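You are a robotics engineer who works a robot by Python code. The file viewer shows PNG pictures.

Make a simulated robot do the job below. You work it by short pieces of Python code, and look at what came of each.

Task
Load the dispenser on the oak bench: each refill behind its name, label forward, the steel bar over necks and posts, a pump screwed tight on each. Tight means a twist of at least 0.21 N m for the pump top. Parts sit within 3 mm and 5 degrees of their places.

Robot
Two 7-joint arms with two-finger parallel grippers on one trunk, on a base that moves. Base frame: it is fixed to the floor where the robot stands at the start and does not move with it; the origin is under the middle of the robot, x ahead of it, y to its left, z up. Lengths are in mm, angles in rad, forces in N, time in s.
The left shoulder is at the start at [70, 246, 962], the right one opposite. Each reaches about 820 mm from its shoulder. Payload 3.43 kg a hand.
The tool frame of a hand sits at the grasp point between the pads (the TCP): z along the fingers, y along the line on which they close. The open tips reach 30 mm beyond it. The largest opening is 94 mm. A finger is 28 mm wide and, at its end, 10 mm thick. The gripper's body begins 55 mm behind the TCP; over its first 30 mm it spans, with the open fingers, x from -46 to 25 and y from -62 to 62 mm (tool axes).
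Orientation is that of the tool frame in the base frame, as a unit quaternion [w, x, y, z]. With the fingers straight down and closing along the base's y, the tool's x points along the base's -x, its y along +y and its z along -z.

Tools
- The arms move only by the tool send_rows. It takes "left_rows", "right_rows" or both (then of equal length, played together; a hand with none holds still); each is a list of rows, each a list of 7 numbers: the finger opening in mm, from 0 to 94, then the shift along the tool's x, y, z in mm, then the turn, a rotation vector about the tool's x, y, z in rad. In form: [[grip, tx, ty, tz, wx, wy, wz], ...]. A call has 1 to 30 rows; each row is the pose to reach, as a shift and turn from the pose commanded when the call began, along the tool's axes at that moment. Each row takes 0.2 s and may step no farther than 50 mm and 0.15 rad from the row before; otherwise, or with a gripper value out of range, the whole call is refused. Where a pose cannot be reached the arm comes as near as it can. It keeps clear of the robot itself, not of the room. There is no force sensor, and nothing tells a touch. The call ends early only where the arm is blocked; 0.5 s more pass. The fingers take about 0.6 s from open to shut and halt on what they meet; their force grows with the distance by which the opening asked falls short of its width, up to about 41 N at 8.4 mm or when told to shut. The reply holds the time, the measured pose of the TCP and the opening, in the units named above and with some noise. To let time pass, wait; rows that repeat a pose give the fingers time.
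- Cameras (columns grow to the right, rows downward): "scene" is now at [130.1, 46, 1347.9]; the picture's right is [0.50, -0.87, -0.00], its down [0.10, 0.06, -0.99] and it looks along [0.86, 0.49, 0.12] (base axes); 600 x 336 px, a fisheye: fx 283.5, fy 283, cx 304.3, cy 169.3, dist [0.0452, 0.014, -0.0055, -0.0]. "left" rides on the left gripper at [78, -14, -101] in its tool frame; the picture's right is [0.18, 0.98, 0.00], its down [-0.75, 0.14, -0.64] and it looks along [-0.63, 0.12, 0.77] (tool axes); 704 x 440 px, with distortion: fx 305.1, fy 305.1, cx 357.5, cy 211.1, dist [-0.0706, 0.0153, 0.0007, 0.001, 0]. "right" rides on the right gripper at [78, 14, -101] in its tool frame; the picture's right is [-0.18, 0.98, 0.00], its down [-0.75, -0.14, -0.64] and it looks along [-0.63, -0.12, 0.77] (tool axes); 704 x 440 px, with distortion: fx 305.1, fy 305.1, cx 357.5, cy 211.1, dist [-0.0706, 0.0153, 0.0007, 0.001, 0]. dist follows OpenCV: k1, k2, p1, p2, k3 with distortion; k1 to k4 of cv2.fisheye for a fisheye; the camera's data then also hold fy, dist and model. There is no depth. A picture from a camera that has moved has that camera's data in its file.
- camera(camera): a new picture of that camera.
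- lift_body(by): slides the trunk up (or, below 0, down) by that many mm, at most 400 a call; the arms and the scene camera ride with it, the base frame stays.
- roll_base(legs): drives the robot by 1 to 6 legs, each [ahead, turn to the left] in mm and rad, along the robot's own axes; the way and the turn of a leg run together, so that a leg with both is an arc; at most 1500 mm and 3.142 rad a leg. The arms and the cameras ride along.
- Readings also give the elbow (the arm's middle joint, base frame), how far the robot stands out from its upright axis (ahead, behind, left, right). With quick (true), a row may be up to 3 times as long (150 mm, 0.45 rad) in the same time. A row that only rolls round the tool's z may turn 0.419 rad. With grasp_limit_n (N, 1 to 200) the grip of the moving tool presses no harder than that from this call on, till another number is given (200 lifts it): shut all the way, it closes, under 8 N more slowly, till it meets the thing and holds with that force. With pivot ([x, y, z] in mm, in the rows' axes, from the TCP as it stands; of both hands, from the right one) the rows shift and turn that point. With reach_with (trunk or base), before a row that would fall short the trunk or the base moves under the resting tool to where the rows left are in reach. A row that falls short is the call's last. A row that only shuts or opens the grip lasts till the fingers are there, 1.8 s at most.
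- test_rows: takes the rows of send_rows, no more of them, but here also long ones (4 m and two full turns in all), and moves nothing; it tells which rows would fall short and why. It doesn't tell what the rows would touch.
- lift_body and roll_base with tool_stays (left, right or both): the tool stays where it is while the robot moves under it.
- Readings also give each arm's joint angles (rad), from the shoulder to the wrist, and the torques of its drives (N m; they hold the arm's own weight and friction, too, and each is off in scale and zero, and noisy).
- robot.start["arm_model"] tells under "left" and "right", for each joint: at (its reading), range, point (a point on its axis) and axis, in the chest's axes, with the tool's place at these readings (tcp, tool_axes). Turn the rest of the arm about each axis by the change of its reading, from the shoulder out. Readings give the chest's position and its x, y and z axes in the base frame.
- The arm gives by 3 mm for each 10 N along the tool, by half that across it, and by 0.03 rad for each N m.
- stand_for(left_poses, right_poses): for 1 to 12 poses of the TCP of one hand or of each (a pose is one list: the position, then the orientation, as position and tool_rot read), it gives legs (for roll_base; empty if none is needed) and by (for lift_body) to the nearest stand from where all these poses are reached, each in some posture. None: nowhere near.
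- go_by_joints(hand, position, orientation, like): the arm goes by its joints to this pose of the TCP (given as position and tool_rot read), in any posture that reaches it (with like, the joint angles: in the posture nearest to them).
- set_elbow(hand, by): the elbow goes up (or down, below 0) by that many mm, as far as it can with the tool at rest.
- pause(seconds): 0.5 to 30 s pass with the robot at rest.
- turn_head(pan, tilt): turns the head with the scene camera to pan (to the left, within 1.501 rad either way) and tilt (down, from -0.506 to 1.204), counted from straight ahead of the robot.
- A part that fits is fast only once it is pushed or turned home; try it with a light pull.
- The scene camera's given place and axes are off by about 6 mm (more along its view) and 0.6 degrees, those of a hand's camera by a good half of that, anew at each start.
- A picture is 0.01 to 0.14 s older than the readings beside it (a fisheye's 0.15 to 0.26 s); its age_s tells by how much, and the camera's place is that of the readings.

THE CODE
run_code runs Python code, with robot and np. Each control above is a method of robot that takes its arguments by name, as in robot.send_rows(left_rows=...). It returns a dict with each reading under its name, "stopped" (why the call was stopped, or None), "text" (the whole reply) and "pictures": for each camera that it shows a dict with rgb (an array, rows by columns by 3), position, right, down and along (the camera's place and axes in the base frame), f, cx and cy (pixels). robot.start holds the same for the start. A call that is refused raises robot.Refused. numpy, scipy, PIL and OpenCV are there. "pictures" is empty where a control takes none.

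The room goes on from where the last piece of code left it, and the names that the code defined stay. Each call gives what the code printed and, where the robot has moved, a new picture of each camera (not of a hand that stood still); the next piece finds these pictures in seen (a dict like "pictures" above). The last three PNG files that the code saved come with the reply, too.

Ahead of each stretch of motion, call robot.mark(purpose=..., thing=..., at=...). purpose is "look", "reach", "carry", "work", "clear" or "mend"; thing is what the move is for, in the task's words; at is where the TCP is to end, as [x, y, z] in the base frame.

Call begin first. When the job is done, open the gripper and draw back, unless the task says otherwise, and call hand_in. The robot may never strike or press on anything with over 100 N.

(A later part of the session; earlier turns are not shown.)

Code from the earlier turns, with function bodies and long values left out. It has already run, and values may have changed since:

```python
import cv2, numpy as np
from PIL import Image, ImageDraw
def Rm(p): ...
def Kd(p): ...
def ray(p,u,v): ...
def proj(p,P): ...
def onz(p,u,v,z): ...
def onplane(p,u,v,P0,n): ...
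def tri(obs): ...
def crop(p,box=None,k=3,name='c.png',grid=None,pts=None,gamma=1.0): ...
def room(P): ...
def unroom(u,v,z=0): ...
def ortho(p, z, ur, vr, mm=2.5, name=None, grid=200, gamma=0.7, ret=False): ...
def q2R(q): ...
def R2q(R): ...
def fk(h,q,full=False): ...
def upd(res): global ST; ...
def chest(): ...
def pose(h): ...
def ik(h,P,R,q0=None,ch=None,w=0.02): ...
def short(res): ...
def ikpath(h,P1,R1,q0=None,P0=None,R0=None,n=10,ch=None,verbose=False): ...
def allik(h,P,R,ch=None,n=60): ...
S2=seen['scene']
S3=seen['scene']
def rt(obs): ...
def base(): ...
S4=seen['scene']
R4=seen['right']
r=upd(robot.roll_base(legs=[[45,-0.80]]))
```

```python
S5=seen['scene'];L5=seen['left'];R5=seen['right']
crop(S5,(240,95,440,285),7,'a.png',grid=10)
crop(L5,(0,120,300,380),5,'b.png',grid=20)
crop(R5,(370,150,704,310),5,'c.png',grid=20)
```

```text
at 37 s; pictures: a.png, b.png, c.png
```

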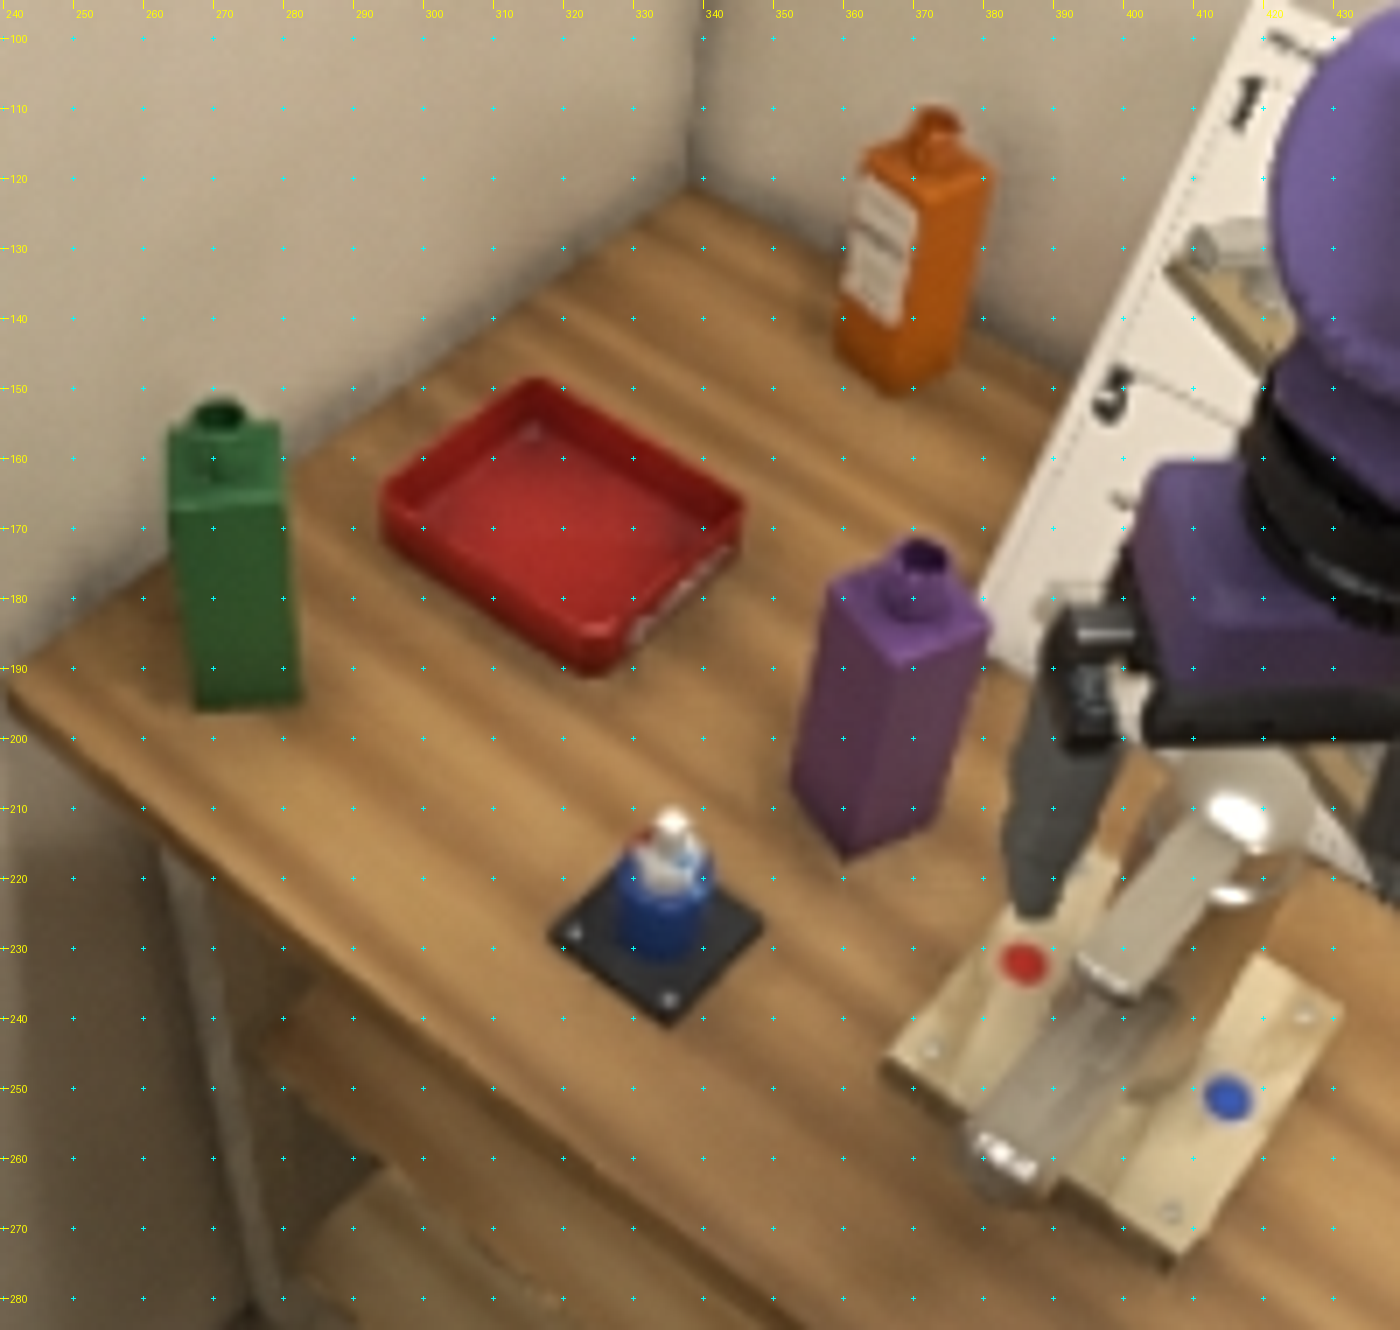

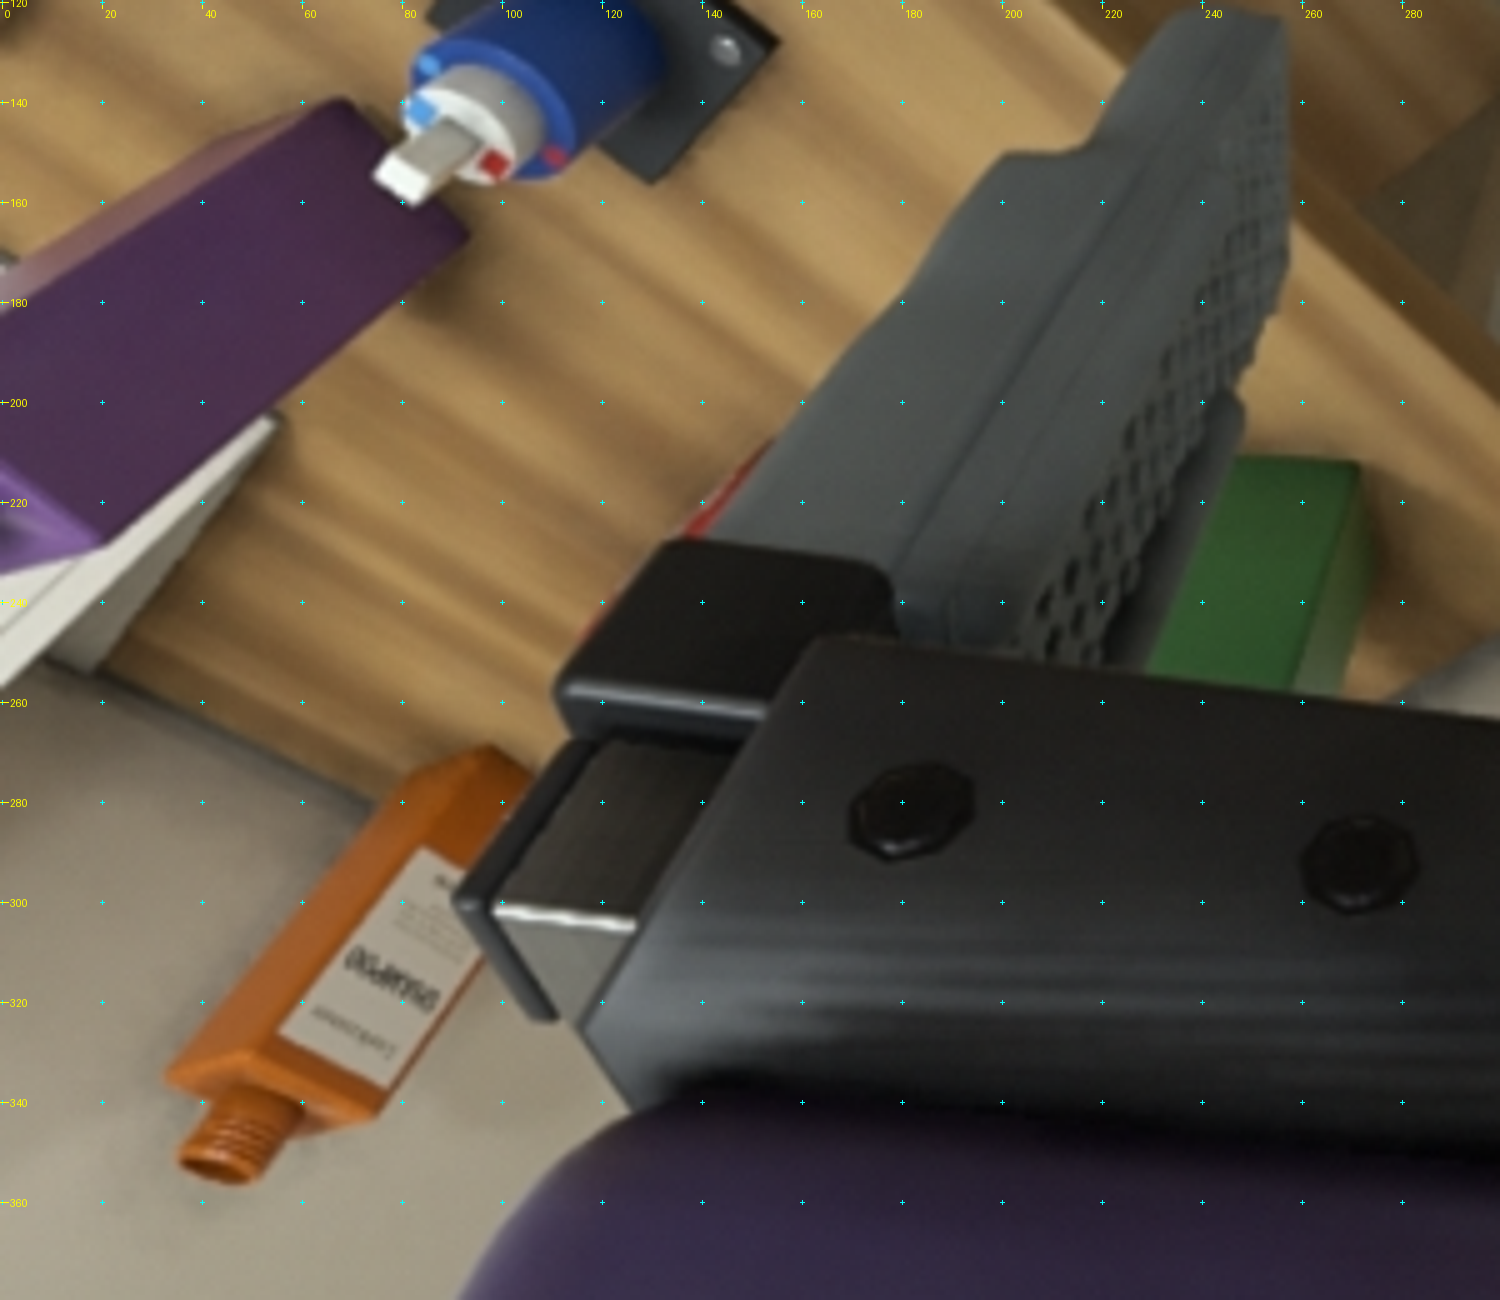

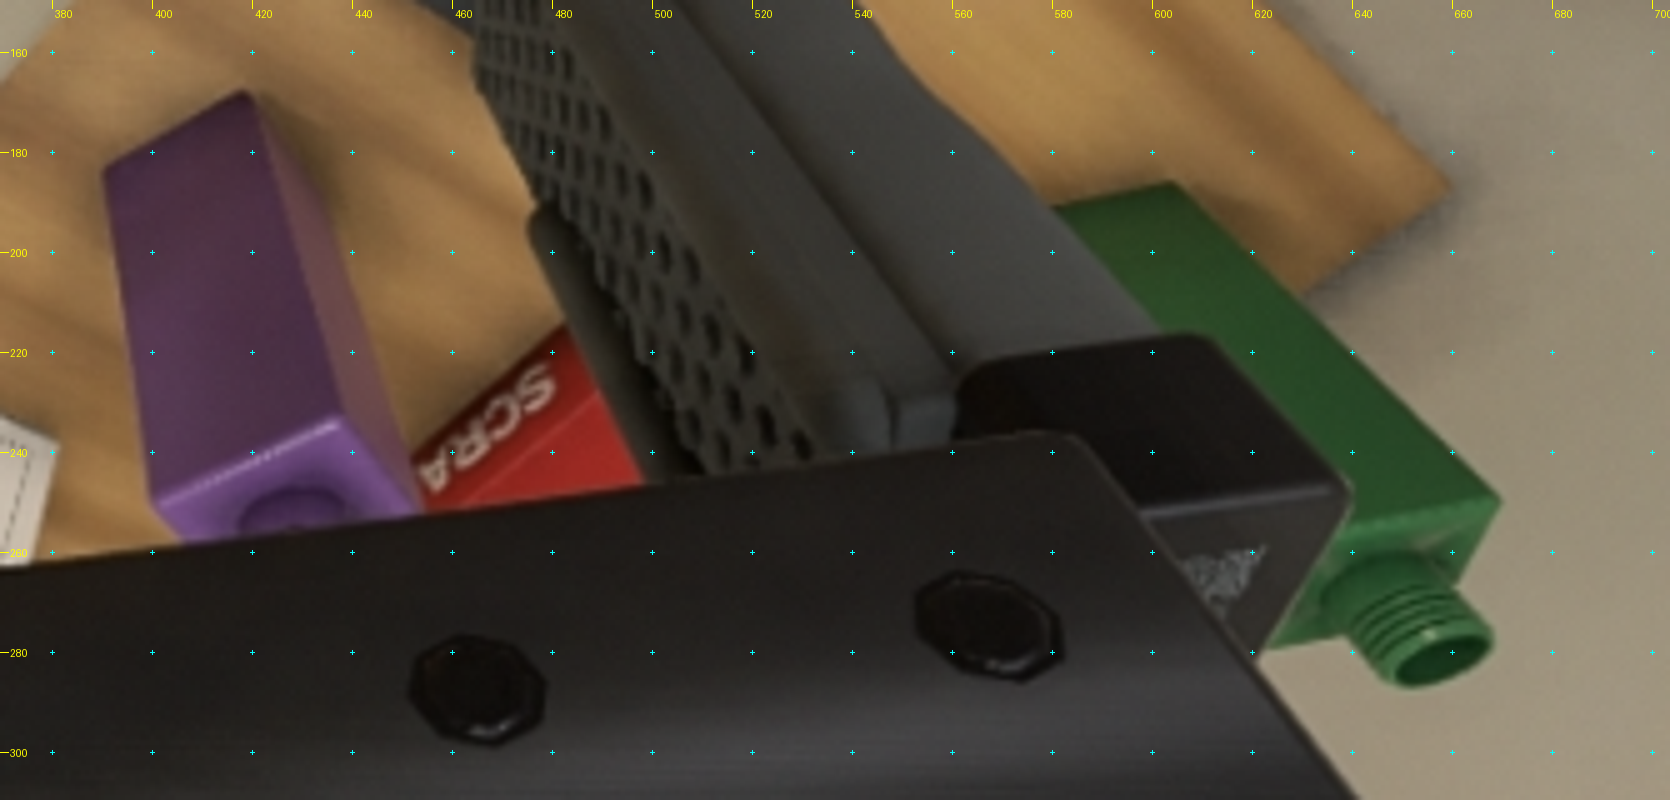

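```python
print('orange neck',*rt([(S5,373.3,111.5),(L5,43,353)]))
print('orange c1',*rt([(S5,370,122.5),(L5,49,330)]))
print('orange c2',*rt([(S5,362.5,117),(L5,76,341.5)]))
print('orange c3',*rt([(S5,381.5,119),(L5,33,334.5)]))
print('orange b1',*rt([(S5,367,151.5),(L5,97,268.5)]))
print('purple b1',*rt([(S5,360.5,217.5),(L5,68,139),(R5,418,167.5)]))
print('purple b2',*rt([(S5,352.5,207),(L5,93.5,167)]))
print('purple b3',*rt([(S5,373,212.5),(R5,390,183.5)]))
print('purple t1',*rt([(S5,368,188),(R5,437,234.5)]))
print('purple t2',*rt([(S5,357.7,177.5),(L5,20,228.5)]))
print('purple t3',*rt([(S5,381,183.5),(R5,401,250.5)]))
print('green neck',*rt([(S5,270.7,154),(R5,657.5,281),(S4,122.7,190.5)]))
print('green t1',*rt([(S5,264,166.5),(R5,669.5,250),(S4,122.5,205)]))
print('green b1',*rt([(S5,267,196),(R5,604,186),(L5,271.5,212),(S4,141,230.5)]))
print('green b2',*rt([(S5,282.5,195),(S4,153,223)]))
print('bench corner',*rt([(S5,241,193),(R5,660,187),(L5,330,222)]))
for z in (805,):
  print([room(onz(S5,u,v,z)) for u,v in [(267,196),(282.5,195),(358.7,144.5),(367,151.5),(376,148.5),(352.5,207),(360.5,217.5),(373,212.5),(338,121.5)]])
```

```text
orange neck [ 2185.293 -1717.439   964.446] [array([-0.5, -1. ]), array([-0.5, -2.2])]
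orange c1 [ 2169.898 -1680.211   946.359] [array([-0.2, -0.5]), array([-0.2, -1.1])]
orange c2 [ 2211.515 -1699.698   939.087] [array([-0.5, -1.1]), array([-0.6, -2.3])]
orange c3 [ 2159.161 -1733.375   940.582] [array([-0.5, -1. ]), array([-0.5, -2.3])]
orange b1 [ 2168.965 -1695.327   817.504] [array([-0.3, -1. ]), array([-0.3, -1.9])]
purple b1 [ 2026.799 -1446.162   825.738] [array([-1.5, -0.8]), array([-1.6, -2.3]), array([-2.1,  0.7])]
purple b2 [ 2066.522 -1471.577   815.447] [array([-0.1, -1.3]), array([ 0.1, -2.6])]
purple b3 [ 2001.696 -1472.116   845.226] [array([-0. , -0.7]), array([-0.2, -1.5])]
purple t1 [ 2017.704 -1435.575   962.913] [array([-0. ,  0.1]), array([-0. ,  0.2])]
purple t2 [ 2067.721 -1467.934   941.219] [array([-0.2, -1.2]), array([-0.2, -2.9])]
purple t3 [ 2002.566 -1470.348   962.409] [array([ 0.1, -0.2]), array([ 0.2, -0.6])]
green neck [ 2256.103 -1349.821   976.992] [array([-0. ,  0.6]), array([-0.2, -0.9]), array([-0.4, -0.9])]
green t1 [ 2252.08  -1320.969   956.088] [array([-0. ,  0.7]), array([-0.3, -1.2]), array([-0.5, -1.1])]
green b1 [ 2265.56  -1324.085   827.422] [array([-0.6, -0.2]), array([-2.2, -0. ]), array([-2.2, -2.3]), array([-1.6, -0.2])]
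green b2 [ 2244.056 -1365.347   811.213] [array([-0.3,  0.2]), array([ 0.2, -0.3])]
bench corner [ 2335.481 -1276.108   826.189] [array([-2.4, -0.5]), array([-2.3, -2.6]), array([-3.8,  1.3])]
[array([ 2278.668, -1335.441]), array([ 2247.721, -1369.835]), array([ 2214.712, -1715.347]), array([ 2171.598, -1704.766]), array([ 2156.637, -1740.923]), array([ 2067.317, -1475.309]), array([ 2028.1  , -1460.785]), array([ 2010.877, -1499.237]), array([ 2354.256, -1773.854])]
at 37 s; pictures: none, as the robot has not moved
```

```python
for n,(u,v) in dict(lab_bl=(84,289),lab_tl=(55,326),lab_tr=(77,337),bot=(97,268.5),top=(49,330)).items():
    X=onplane(L5,u,v,unroom(2170,-1697,0),unroom(np.cos(np.radians(72)),np.sin(np.radians(72)))); print(n,room(X),X[2])
g0=onz(L5,271.5,212,815); print(room(g0))
pts=[]
for z in (0,45,70,100,130):
    for s in (0,22,44):
        pts.append(proj(L5,g0+unroom(s*np.cos(np.radians(-42)),s*np.sin(np.radians(-42)),z))[0])
crop(L5,(215,195,300,290),12,'a.png',grid=10,pts=pts)
crop(L5,(215,195,300,290),12,'b.png',gamma=0.7)
crop(S3,(335,120,365,160),20,'c.png')
```

```text
lab_bl [ 2175.806 -1698.886] 861.9805231677335
lab_tl [ 2175.851 -1698.901] 932.8553552304782
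lab_tr [ 2213.291 -1711.066] 931.2472400293283
bot [ 2171.567 -1697.509] 819.292164988351
top [ 2172.602 -1697.845] 941.5158462176288
[ 2276.207 -1334.654]
at 37 s; pictures: a.png, b.png, c.png
```

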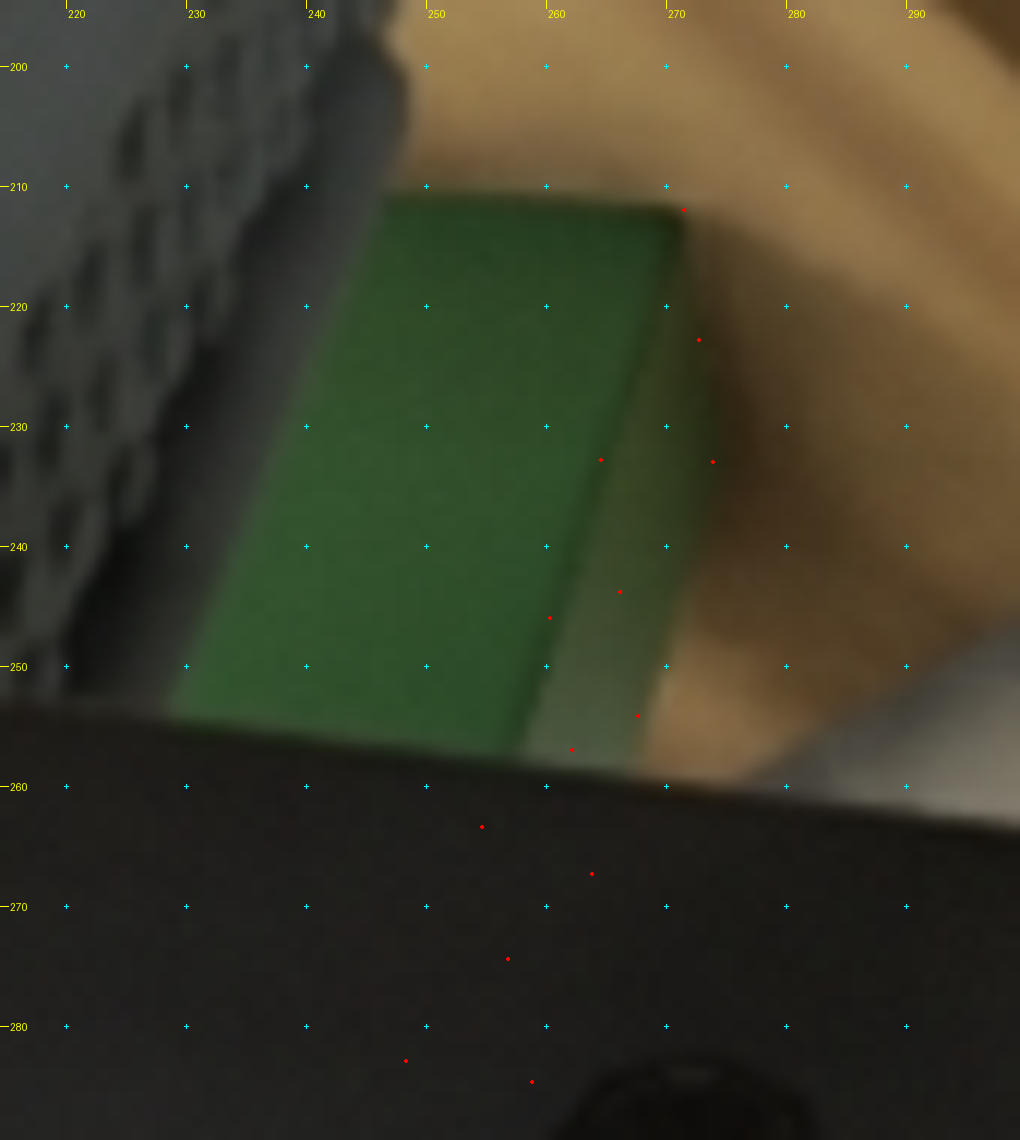

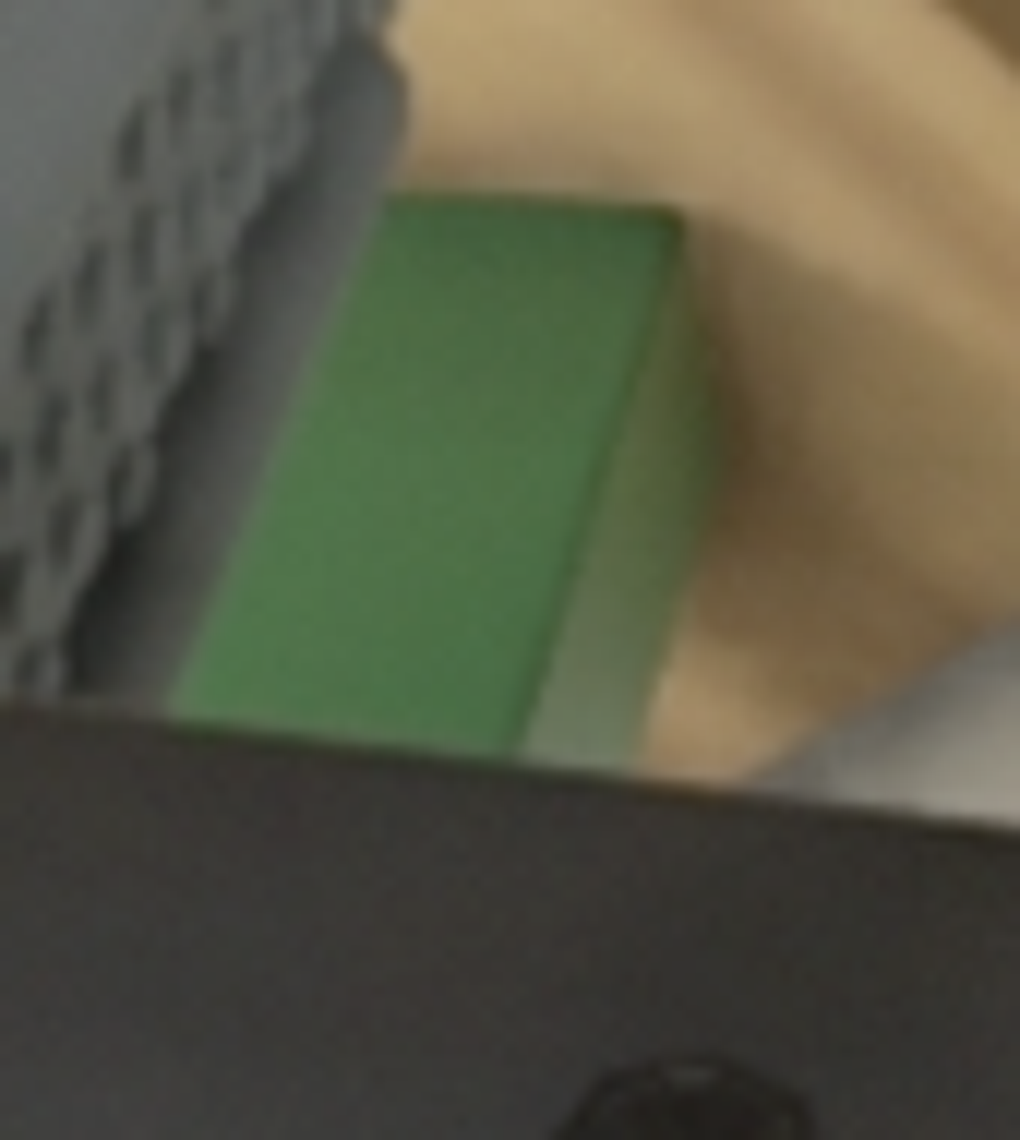

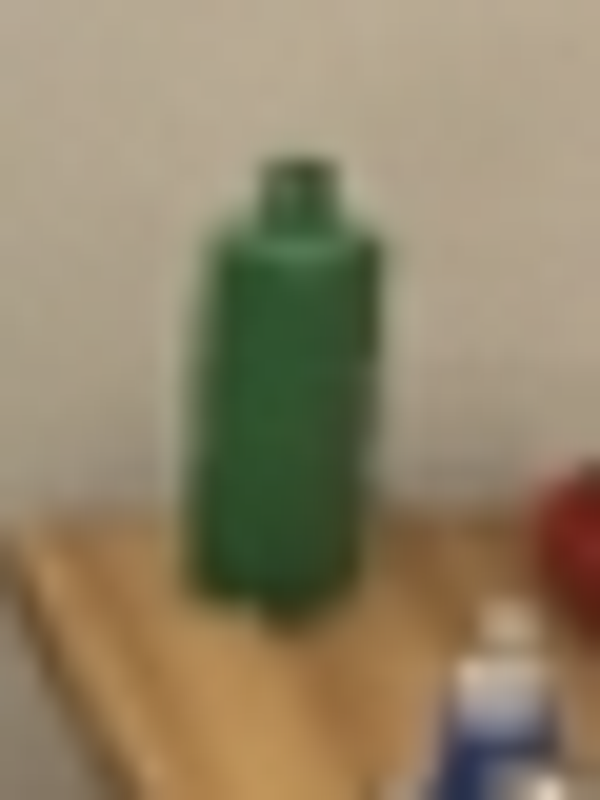

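```python
robot.mark(purpose="reach",thing="oak bench (face the dispenser)",at=[*unroom(1544,-1353)[:2],1065])
r=upd(robot.roll_base(legs=[[0,-0.77]])); print(base())
r=upd(robot.turn_head(pan=0.0,tilt=1.05)); short(r)
```

```text
[1746.538 -927.86   -92.243]
t 41.3 stopped: None
  left [2329.7, 362.8, 1062.5] [0.001, 0.408, 0.913, -0.001] g 94.1 q [2.948, 0.082, 0.185, 2.079, 0.131, -1.042, 0.539] el [2200.2, 605.7, 1438.0]
  right [2036.7, 99.0, 1064.9] [0.0, 0.407, 0.913, -0.001] g 94.0 q [2.957, 0.073, 0.176, 2.077, 0.147, -1.047, 0.522] el [1807.2, 259.7, 1440.4]
  base [1900.9, 545.8, -0.842] chest [1899.5, 548.5, 1160.5] out [482.0, 272.0, 319.0, 316.0]
at 41 s; pictures: scene, right, left
```

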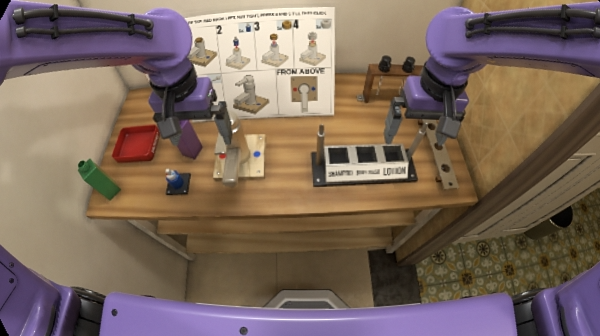

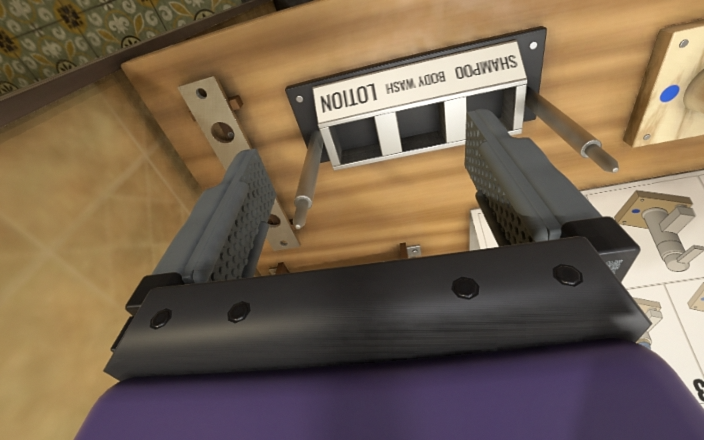

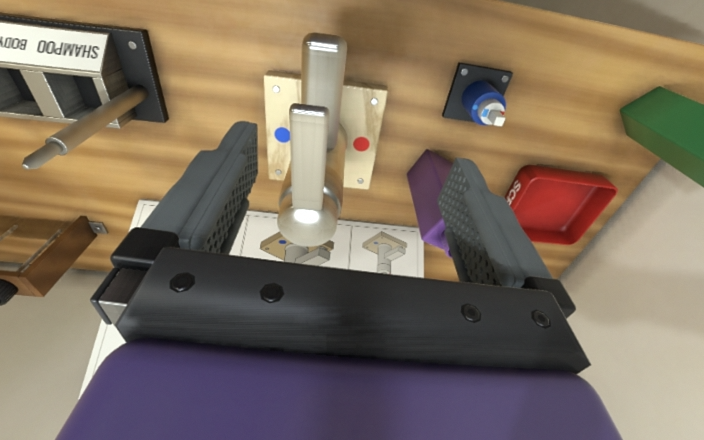

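```python
S6=seen['scene'];L6=seen['left'];R6=seen['right']
print(room(S6['position']),S6['position'][2])
for z in (0,100,200,300,400): print(z,'base front',room(onz(S6,305,289.5,z)),'low shelf',room(onz(S6,300,252,z)),'mid',room(onz(S6,300,231,z+200)))
print(room(onz(S6,390,250,0)),room(onz(S6,188,258,0)))
crop(S6,(150,190,450,336),5,'a.png',grid=20,gamma=0.7)
crop(R6,(160,10,640,270),4,'b.png',grid=20)
crop(L6,(0,0,400,260),4,'c.png',grid=20)
```

```text
[ 1742.786 -1045.182] 1440.0
0 base front [ 1733.892 -1185.941] low shelf [ 1751.897 -1379.442] mid [ 1747.389 -1430.896]
100 base front [ 1734.51  -1176.166] low shelf [ 1751.264 -1356.23 ] mid [ 1747.018 -1399.79 ]
200 base front [ 1735.127 -1166.391] low shelf [ 1750.631 -1333.017] mid [ 1746.646 -1368.684]
300 base front [ 1735.745 -1156.616] low shelf [ 1749.999 -1309.805] mid [ 1746.275 -1337.578]
400 base front [ 1736.363 -1146.841] low shelf [ 1749.366 -1286.592] mid [ 1745.904 -1306.472]
[ 1279.917 -1360.583] [ 2348.685 -1348.008]
at 41 s; pictures: a.png, b.png, c.png
```

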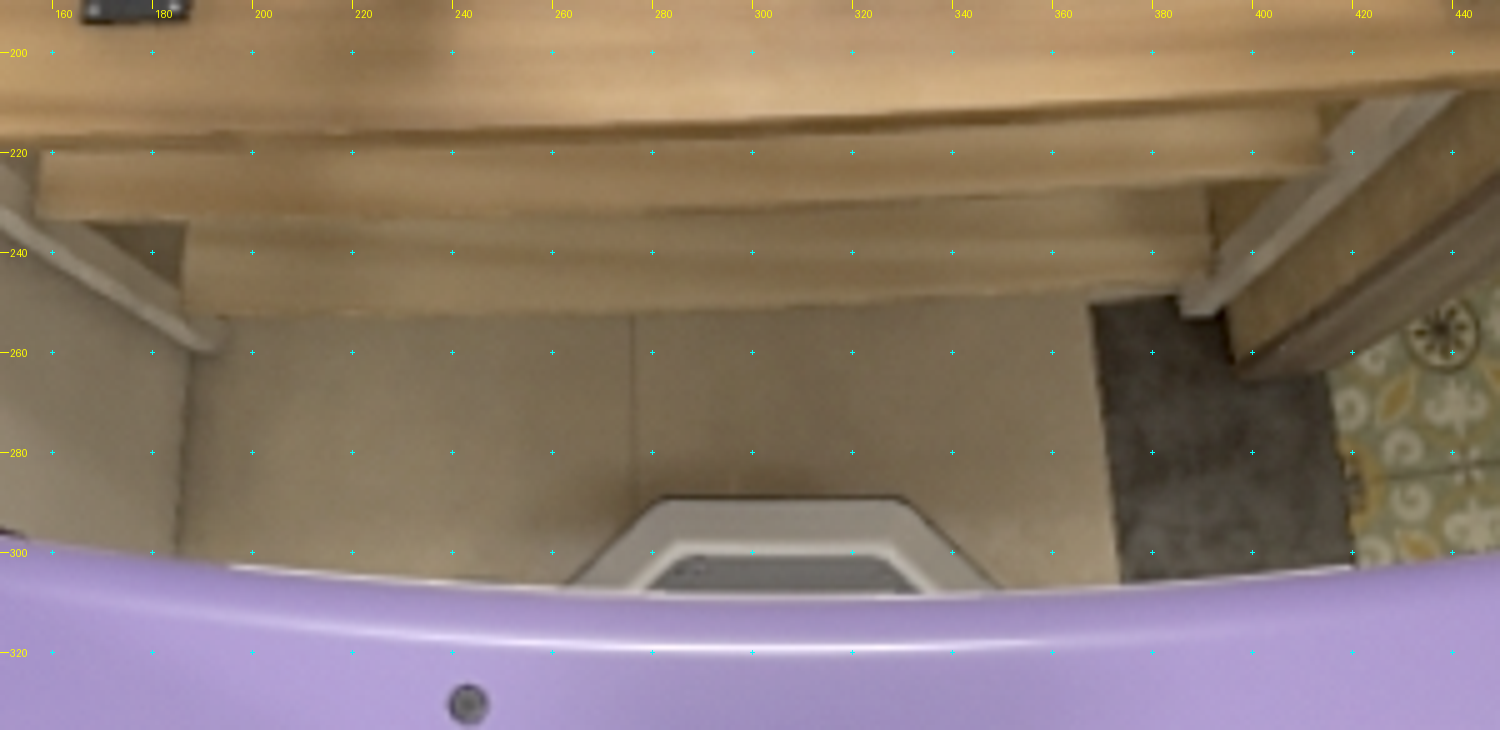

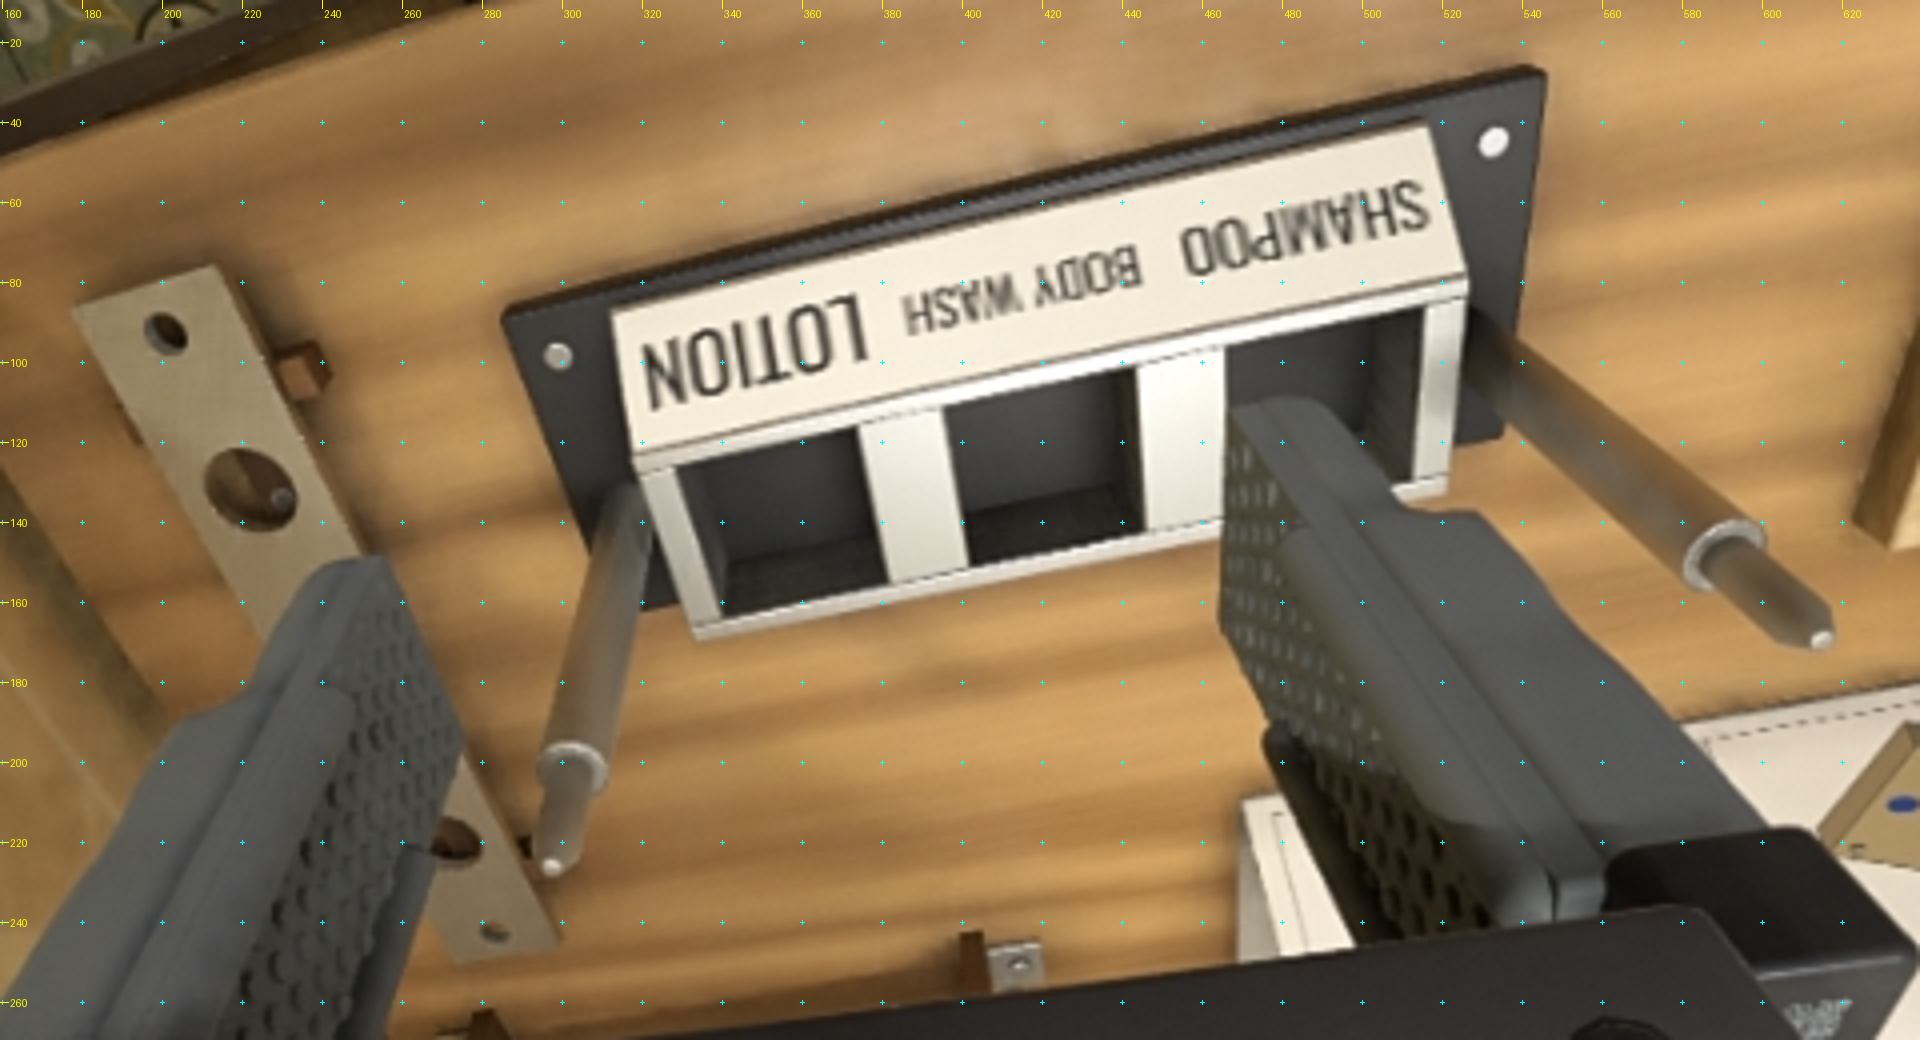

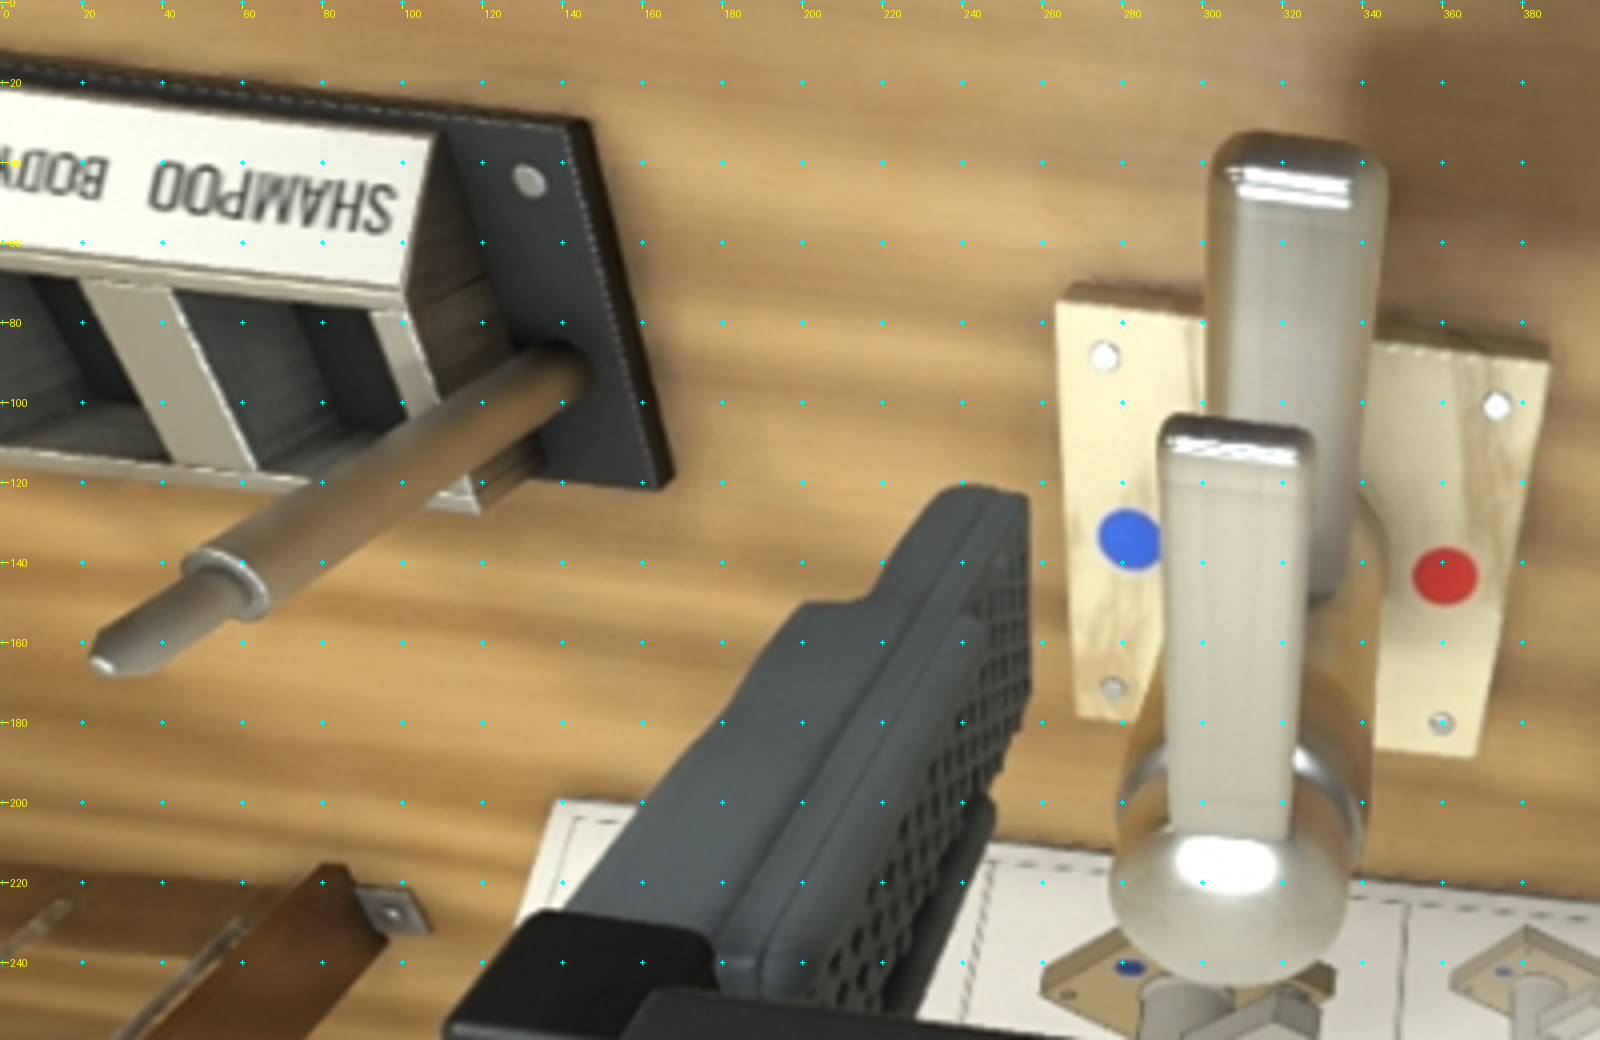

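```python
for c in ('right','left','scene'):
    for i in range(4):
        q=robot.camera(camera=c); p=q['pictures'][c]
        print(c,p['position'],p['along'],p['right'],p['age_s'],[ (k,q[k]) for k in q if k.endswith('position') or k=='time_s'])
print(q['text'])
print(R6['position'],R6['along']);print(L6['position'],L6['along']);print(S6['position'],S6['along'])
```

```text
right [1995.4  165.7 1165.4] [ 0.335 -0.55  -0.765] [ 0.854  0.521 -0.001] 0.049 []
right [1995.4  165.7 1165.4] [ 0.335 -0.55  -0.765] [ 0.854  0.521 -0.001] 0.049 []
right [1995.4  165.7 1165.4] [ 0.335 -0.55  -0.765] [ 0.854  0.521 -0.001] 0.049 []
right [1995.4  165.7 1165.4] [ 0.335 -0.55  -0.765] [ 0.854  0.521 -0.001] 0.049 []
left [2267.2  411.9 1162.6] [ 0.507 -0.392 -0.767] [ 0.61   0.792 -0.002] 0.049 []
left [2267.2  411.9 1162.6] [ 0.507 -0.392 -0.767] [ 0.61   0.792 -0.002] 0.049 []
left [2267.2  411.9 1162.6] [ 0.507 -0.392 -0.767] [ 0.61   0.792 -0.002] 0.049 []
left [2267.2  411.9 1162.6] [ 0.507 -0.392 -0.767] [ 0.61   0.792 -0.002] 0.049 []
scene [1979.7  458.8 1440. ] [ 0.33  -0.37  -0.868] [-0.746 -0.666  0.   ] 0.225 []
scene [1979.7  458.8 1440. ] [ 0.33  -0.37  -0.868] [-0.746 -0.666  0.   ] 0.225 []
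scene [1979.7  458.8 1440. ] [ 0.33  -0.37  -0.868] [-0.746 -0.666  0.   ] 0.225 []
scene [1979.7  458.8 1440. ] [ 0.33  -0.37  -0.868] [-0.746 -0.666  0.   ] 0.225 []
taken
[1995.4  165.7 1165.4] [ 0.335 -0.55  -0.765]
[2267.2  411.9 1162.6] [ 0.507 -0.392 -0.767]
[1979.7  458.8 1440. ] [ 0.33  -0.37  -0.868]
at 41 s; pictures: none, as the robot has not moved
```

```python
robot.mark(purpose="reach",thing="oak bench (close up)",at=[*unroom(1525,-1455)[:2],1065])
r=upd(robot.roll_base(legs=[[110,0.0]])); print(base()); short(r)
```

```text
[ 1743.774 -1036.961   -92.014]
t 43.2 stopped: None
  left [2403.1, 283.6, 1063.1] [0.001, 0.407, 0.914, -0.001] g 94.1 q [2.948, 0.082, 0.185, 2.079, 0.131, -1.042, 0.539] el [2273.1, 529.2, 1440.3]
  right [2110.2, 18.4, 1065.2] [0.002, 0.405, 0.914, 0.0] g 94.0 q [2.957, 0.073, 0.176, 2.077, 0.147, -1.047, 0.522] el [1881.3, 177.4, 1440.6]
  base [1974.7, 465.4, -0.838] chest [1972.9, 466.6, 1161.3] out [481.0, 272.0, 319.0, 316.0]
at 43 s; pictures: scene, right, left
```

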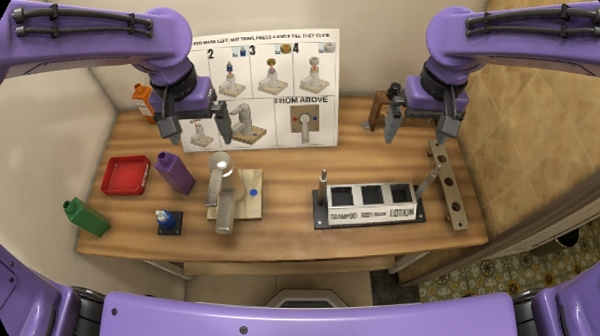

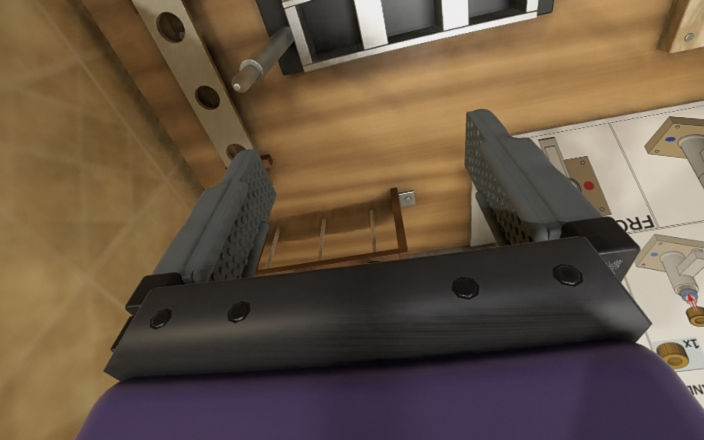

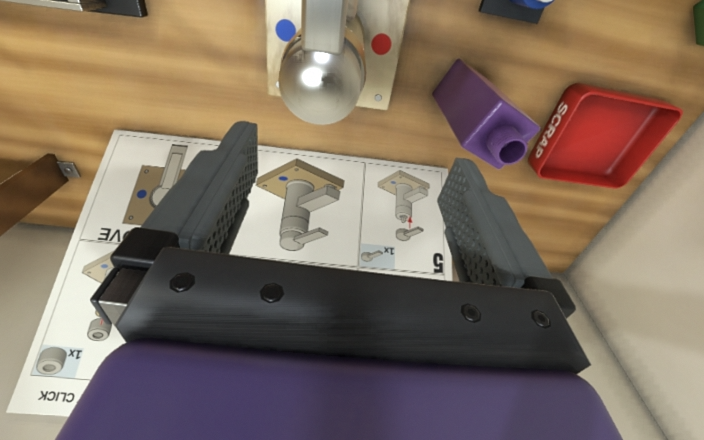

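```python
S7=seen['scene'];L7=seen['left'];R7=seen['right']
PICS=dict(S4=S4,S5=S5,S6=S6,S7=S7,L5=L5,L6=L6,L7=L7,R4=R4,R5=R5,R6=R6,R7=R7)
for h,p in(('left',L7),('right',R7)):
    P,R=pose(h); print(R.T@(p['position']-P), (R.T@Rm(p)).T)
G={}
G['scrL']=tri([(R6,532.8,44.7),(L6,131.8,44.3)])[0]
G['scrR']=tri([(R6,299,98.3),(S4,434.8,242.7)])[0]
G['tipL']=tri([(R6,615,169),(L6,25,165.8)])[0]
G['tipR']=tri([(R6,297.5,226),(R7,237,86)])[0]
G['blue']=tri([(R6,670,93),(L6,282,134.3),(R5,295.5,100)])[0]
G['red']=tri([(L6,360.8,143.3),(L7,381,44),(S5,385.8,232.3)])[0]
zz=G['blue'][2]
G['tap1']=onz(L6,275.7,88.3,zz);G['tap2']=onz(L6,373.8,100.8,zz);G['tap3']=onz(L6,277.8,171.3,zz);G['tap4']=onz(L6,359.7,180,zz)
G['car1']=onz(L6,464,72.5,G['scrL'][2]-2);G['car2']=onz(L6,505,78,G['scrL'][2]-2)
G['rack']=tri([(R6,414,250.5),(L6,97.5,227.7),(R7,407,199)])[0]
G['shB']=tri([(L7,142,194),(S7,311,119.5)])[0]
G['shR']=tri([(R7,588,186),(S7,296,119.5)])[0]
for k,v in G.items(): print(k,room(v),v[2])
def sheet(names,pics,k=6,hw=12,name='a.png',pts=None,cal=lambda p:p):
    W=(2*hw+1)*k; im=Image.new('RGB',(W*len(pics),W*len(names))); d=ImageDraw.Draw(im)
    for i,n in enumerate(names):
        for j,pn in enumerate(pics):
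            p=cal(PICS[pn]); c=(G[n]-p['position'])@Rm(p)
            if c[2]<0.4*np.linalg.norm(c): continue
            u,v=proj(p,G[n])[0]; H,Wd=p['rgb'].shape[:2]
            if not(0<u<Wd and 0<v<H): continue
            u0,v0=int(round(u)),int(round(v))
            t=Image.fromarray(p['rgb']).crop((u0-hw,v0-hw,u0+hw+1,v0+hw+1)).resize((W,W),Image.BICUBIC); im.paste(t,(j*W,i*W))
            d.text((j*W+2,i*W+2),f'{n} {pn} {u0},{v0}',fill=(0,255,0))
            X=j*W+(u-u0+hw+.5)*k; Y=i*W+(v-v0+hw+.5)*k
            d.point([(X,Y),(X+1,Y),(X,Y+1),(X+1,Y+1)],fill=(255,0,255))
            if pts and (n,pn) in pts:
                a,b=pts[(n,pn)]; X=j*W+(a-u0+hw+.5)*k; Y=i*W+(b-v0+hw+.5)*k
                d.line([(X-4,Y),(X+4,Y)],fill=(0,255,0)); d.line([(X,Y-4),(X,Y+4)],fill=(0,255,0))
    im.save(name)
ks=list(G); sheet(ks[:8],list(PICS),name='a.png'); sheet(ks[8:],list(PICS),name='b.png')
```

```text
[  76.772  -14.981 -100.188] [[ 0.184  0.983 -0.   ]
 [-0.754  0.141 -0.641]
 [-0.63   0.118  0.767]]
[  77.007   14.577 -100.859] [[-0.183  0.983  0.003]
 [-0.754 -0.139 -0.642]
 [-0.631 -0.12   0.767]]
scrL [ 1704.967 -1364.68 ] 840.4168884248061
scrR [ 1460.01 -1364.81] 836.8343886564583
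tipL [ 1702.277 -1412.999] 990.8624674799416
tipR [ 1469.39  -1414.325] 991.6735523380755
blue [ 1855.043 -1438.22 ] 850.2016430009254
red [ 1943.606 -1446.414] 834.5270101257443
tap1 [ 1848.885 -1388.973] 850.2016430009254
tap2 [ 1949.424 -1387.661] 850.2016430009254
tap3 [ 1849.87  -1489.123] 850.2016430009254
tap4 [ 1949.941 -1487.232] 850.2016430009254
car1 [ 2036.241 -1348.412] 838.4168884248061
car2 [ 2080.475 -1346.396] 838.4168884248061
rack [ 1559.258 -1644.939] 830.7466051668749
shB [ 1707.321 -1610.76 ] 899.8856129540777
shR [ 1743.991 -1598.   ] 912.9487350668473
at 43 s; pictures: a.png, b.png
```

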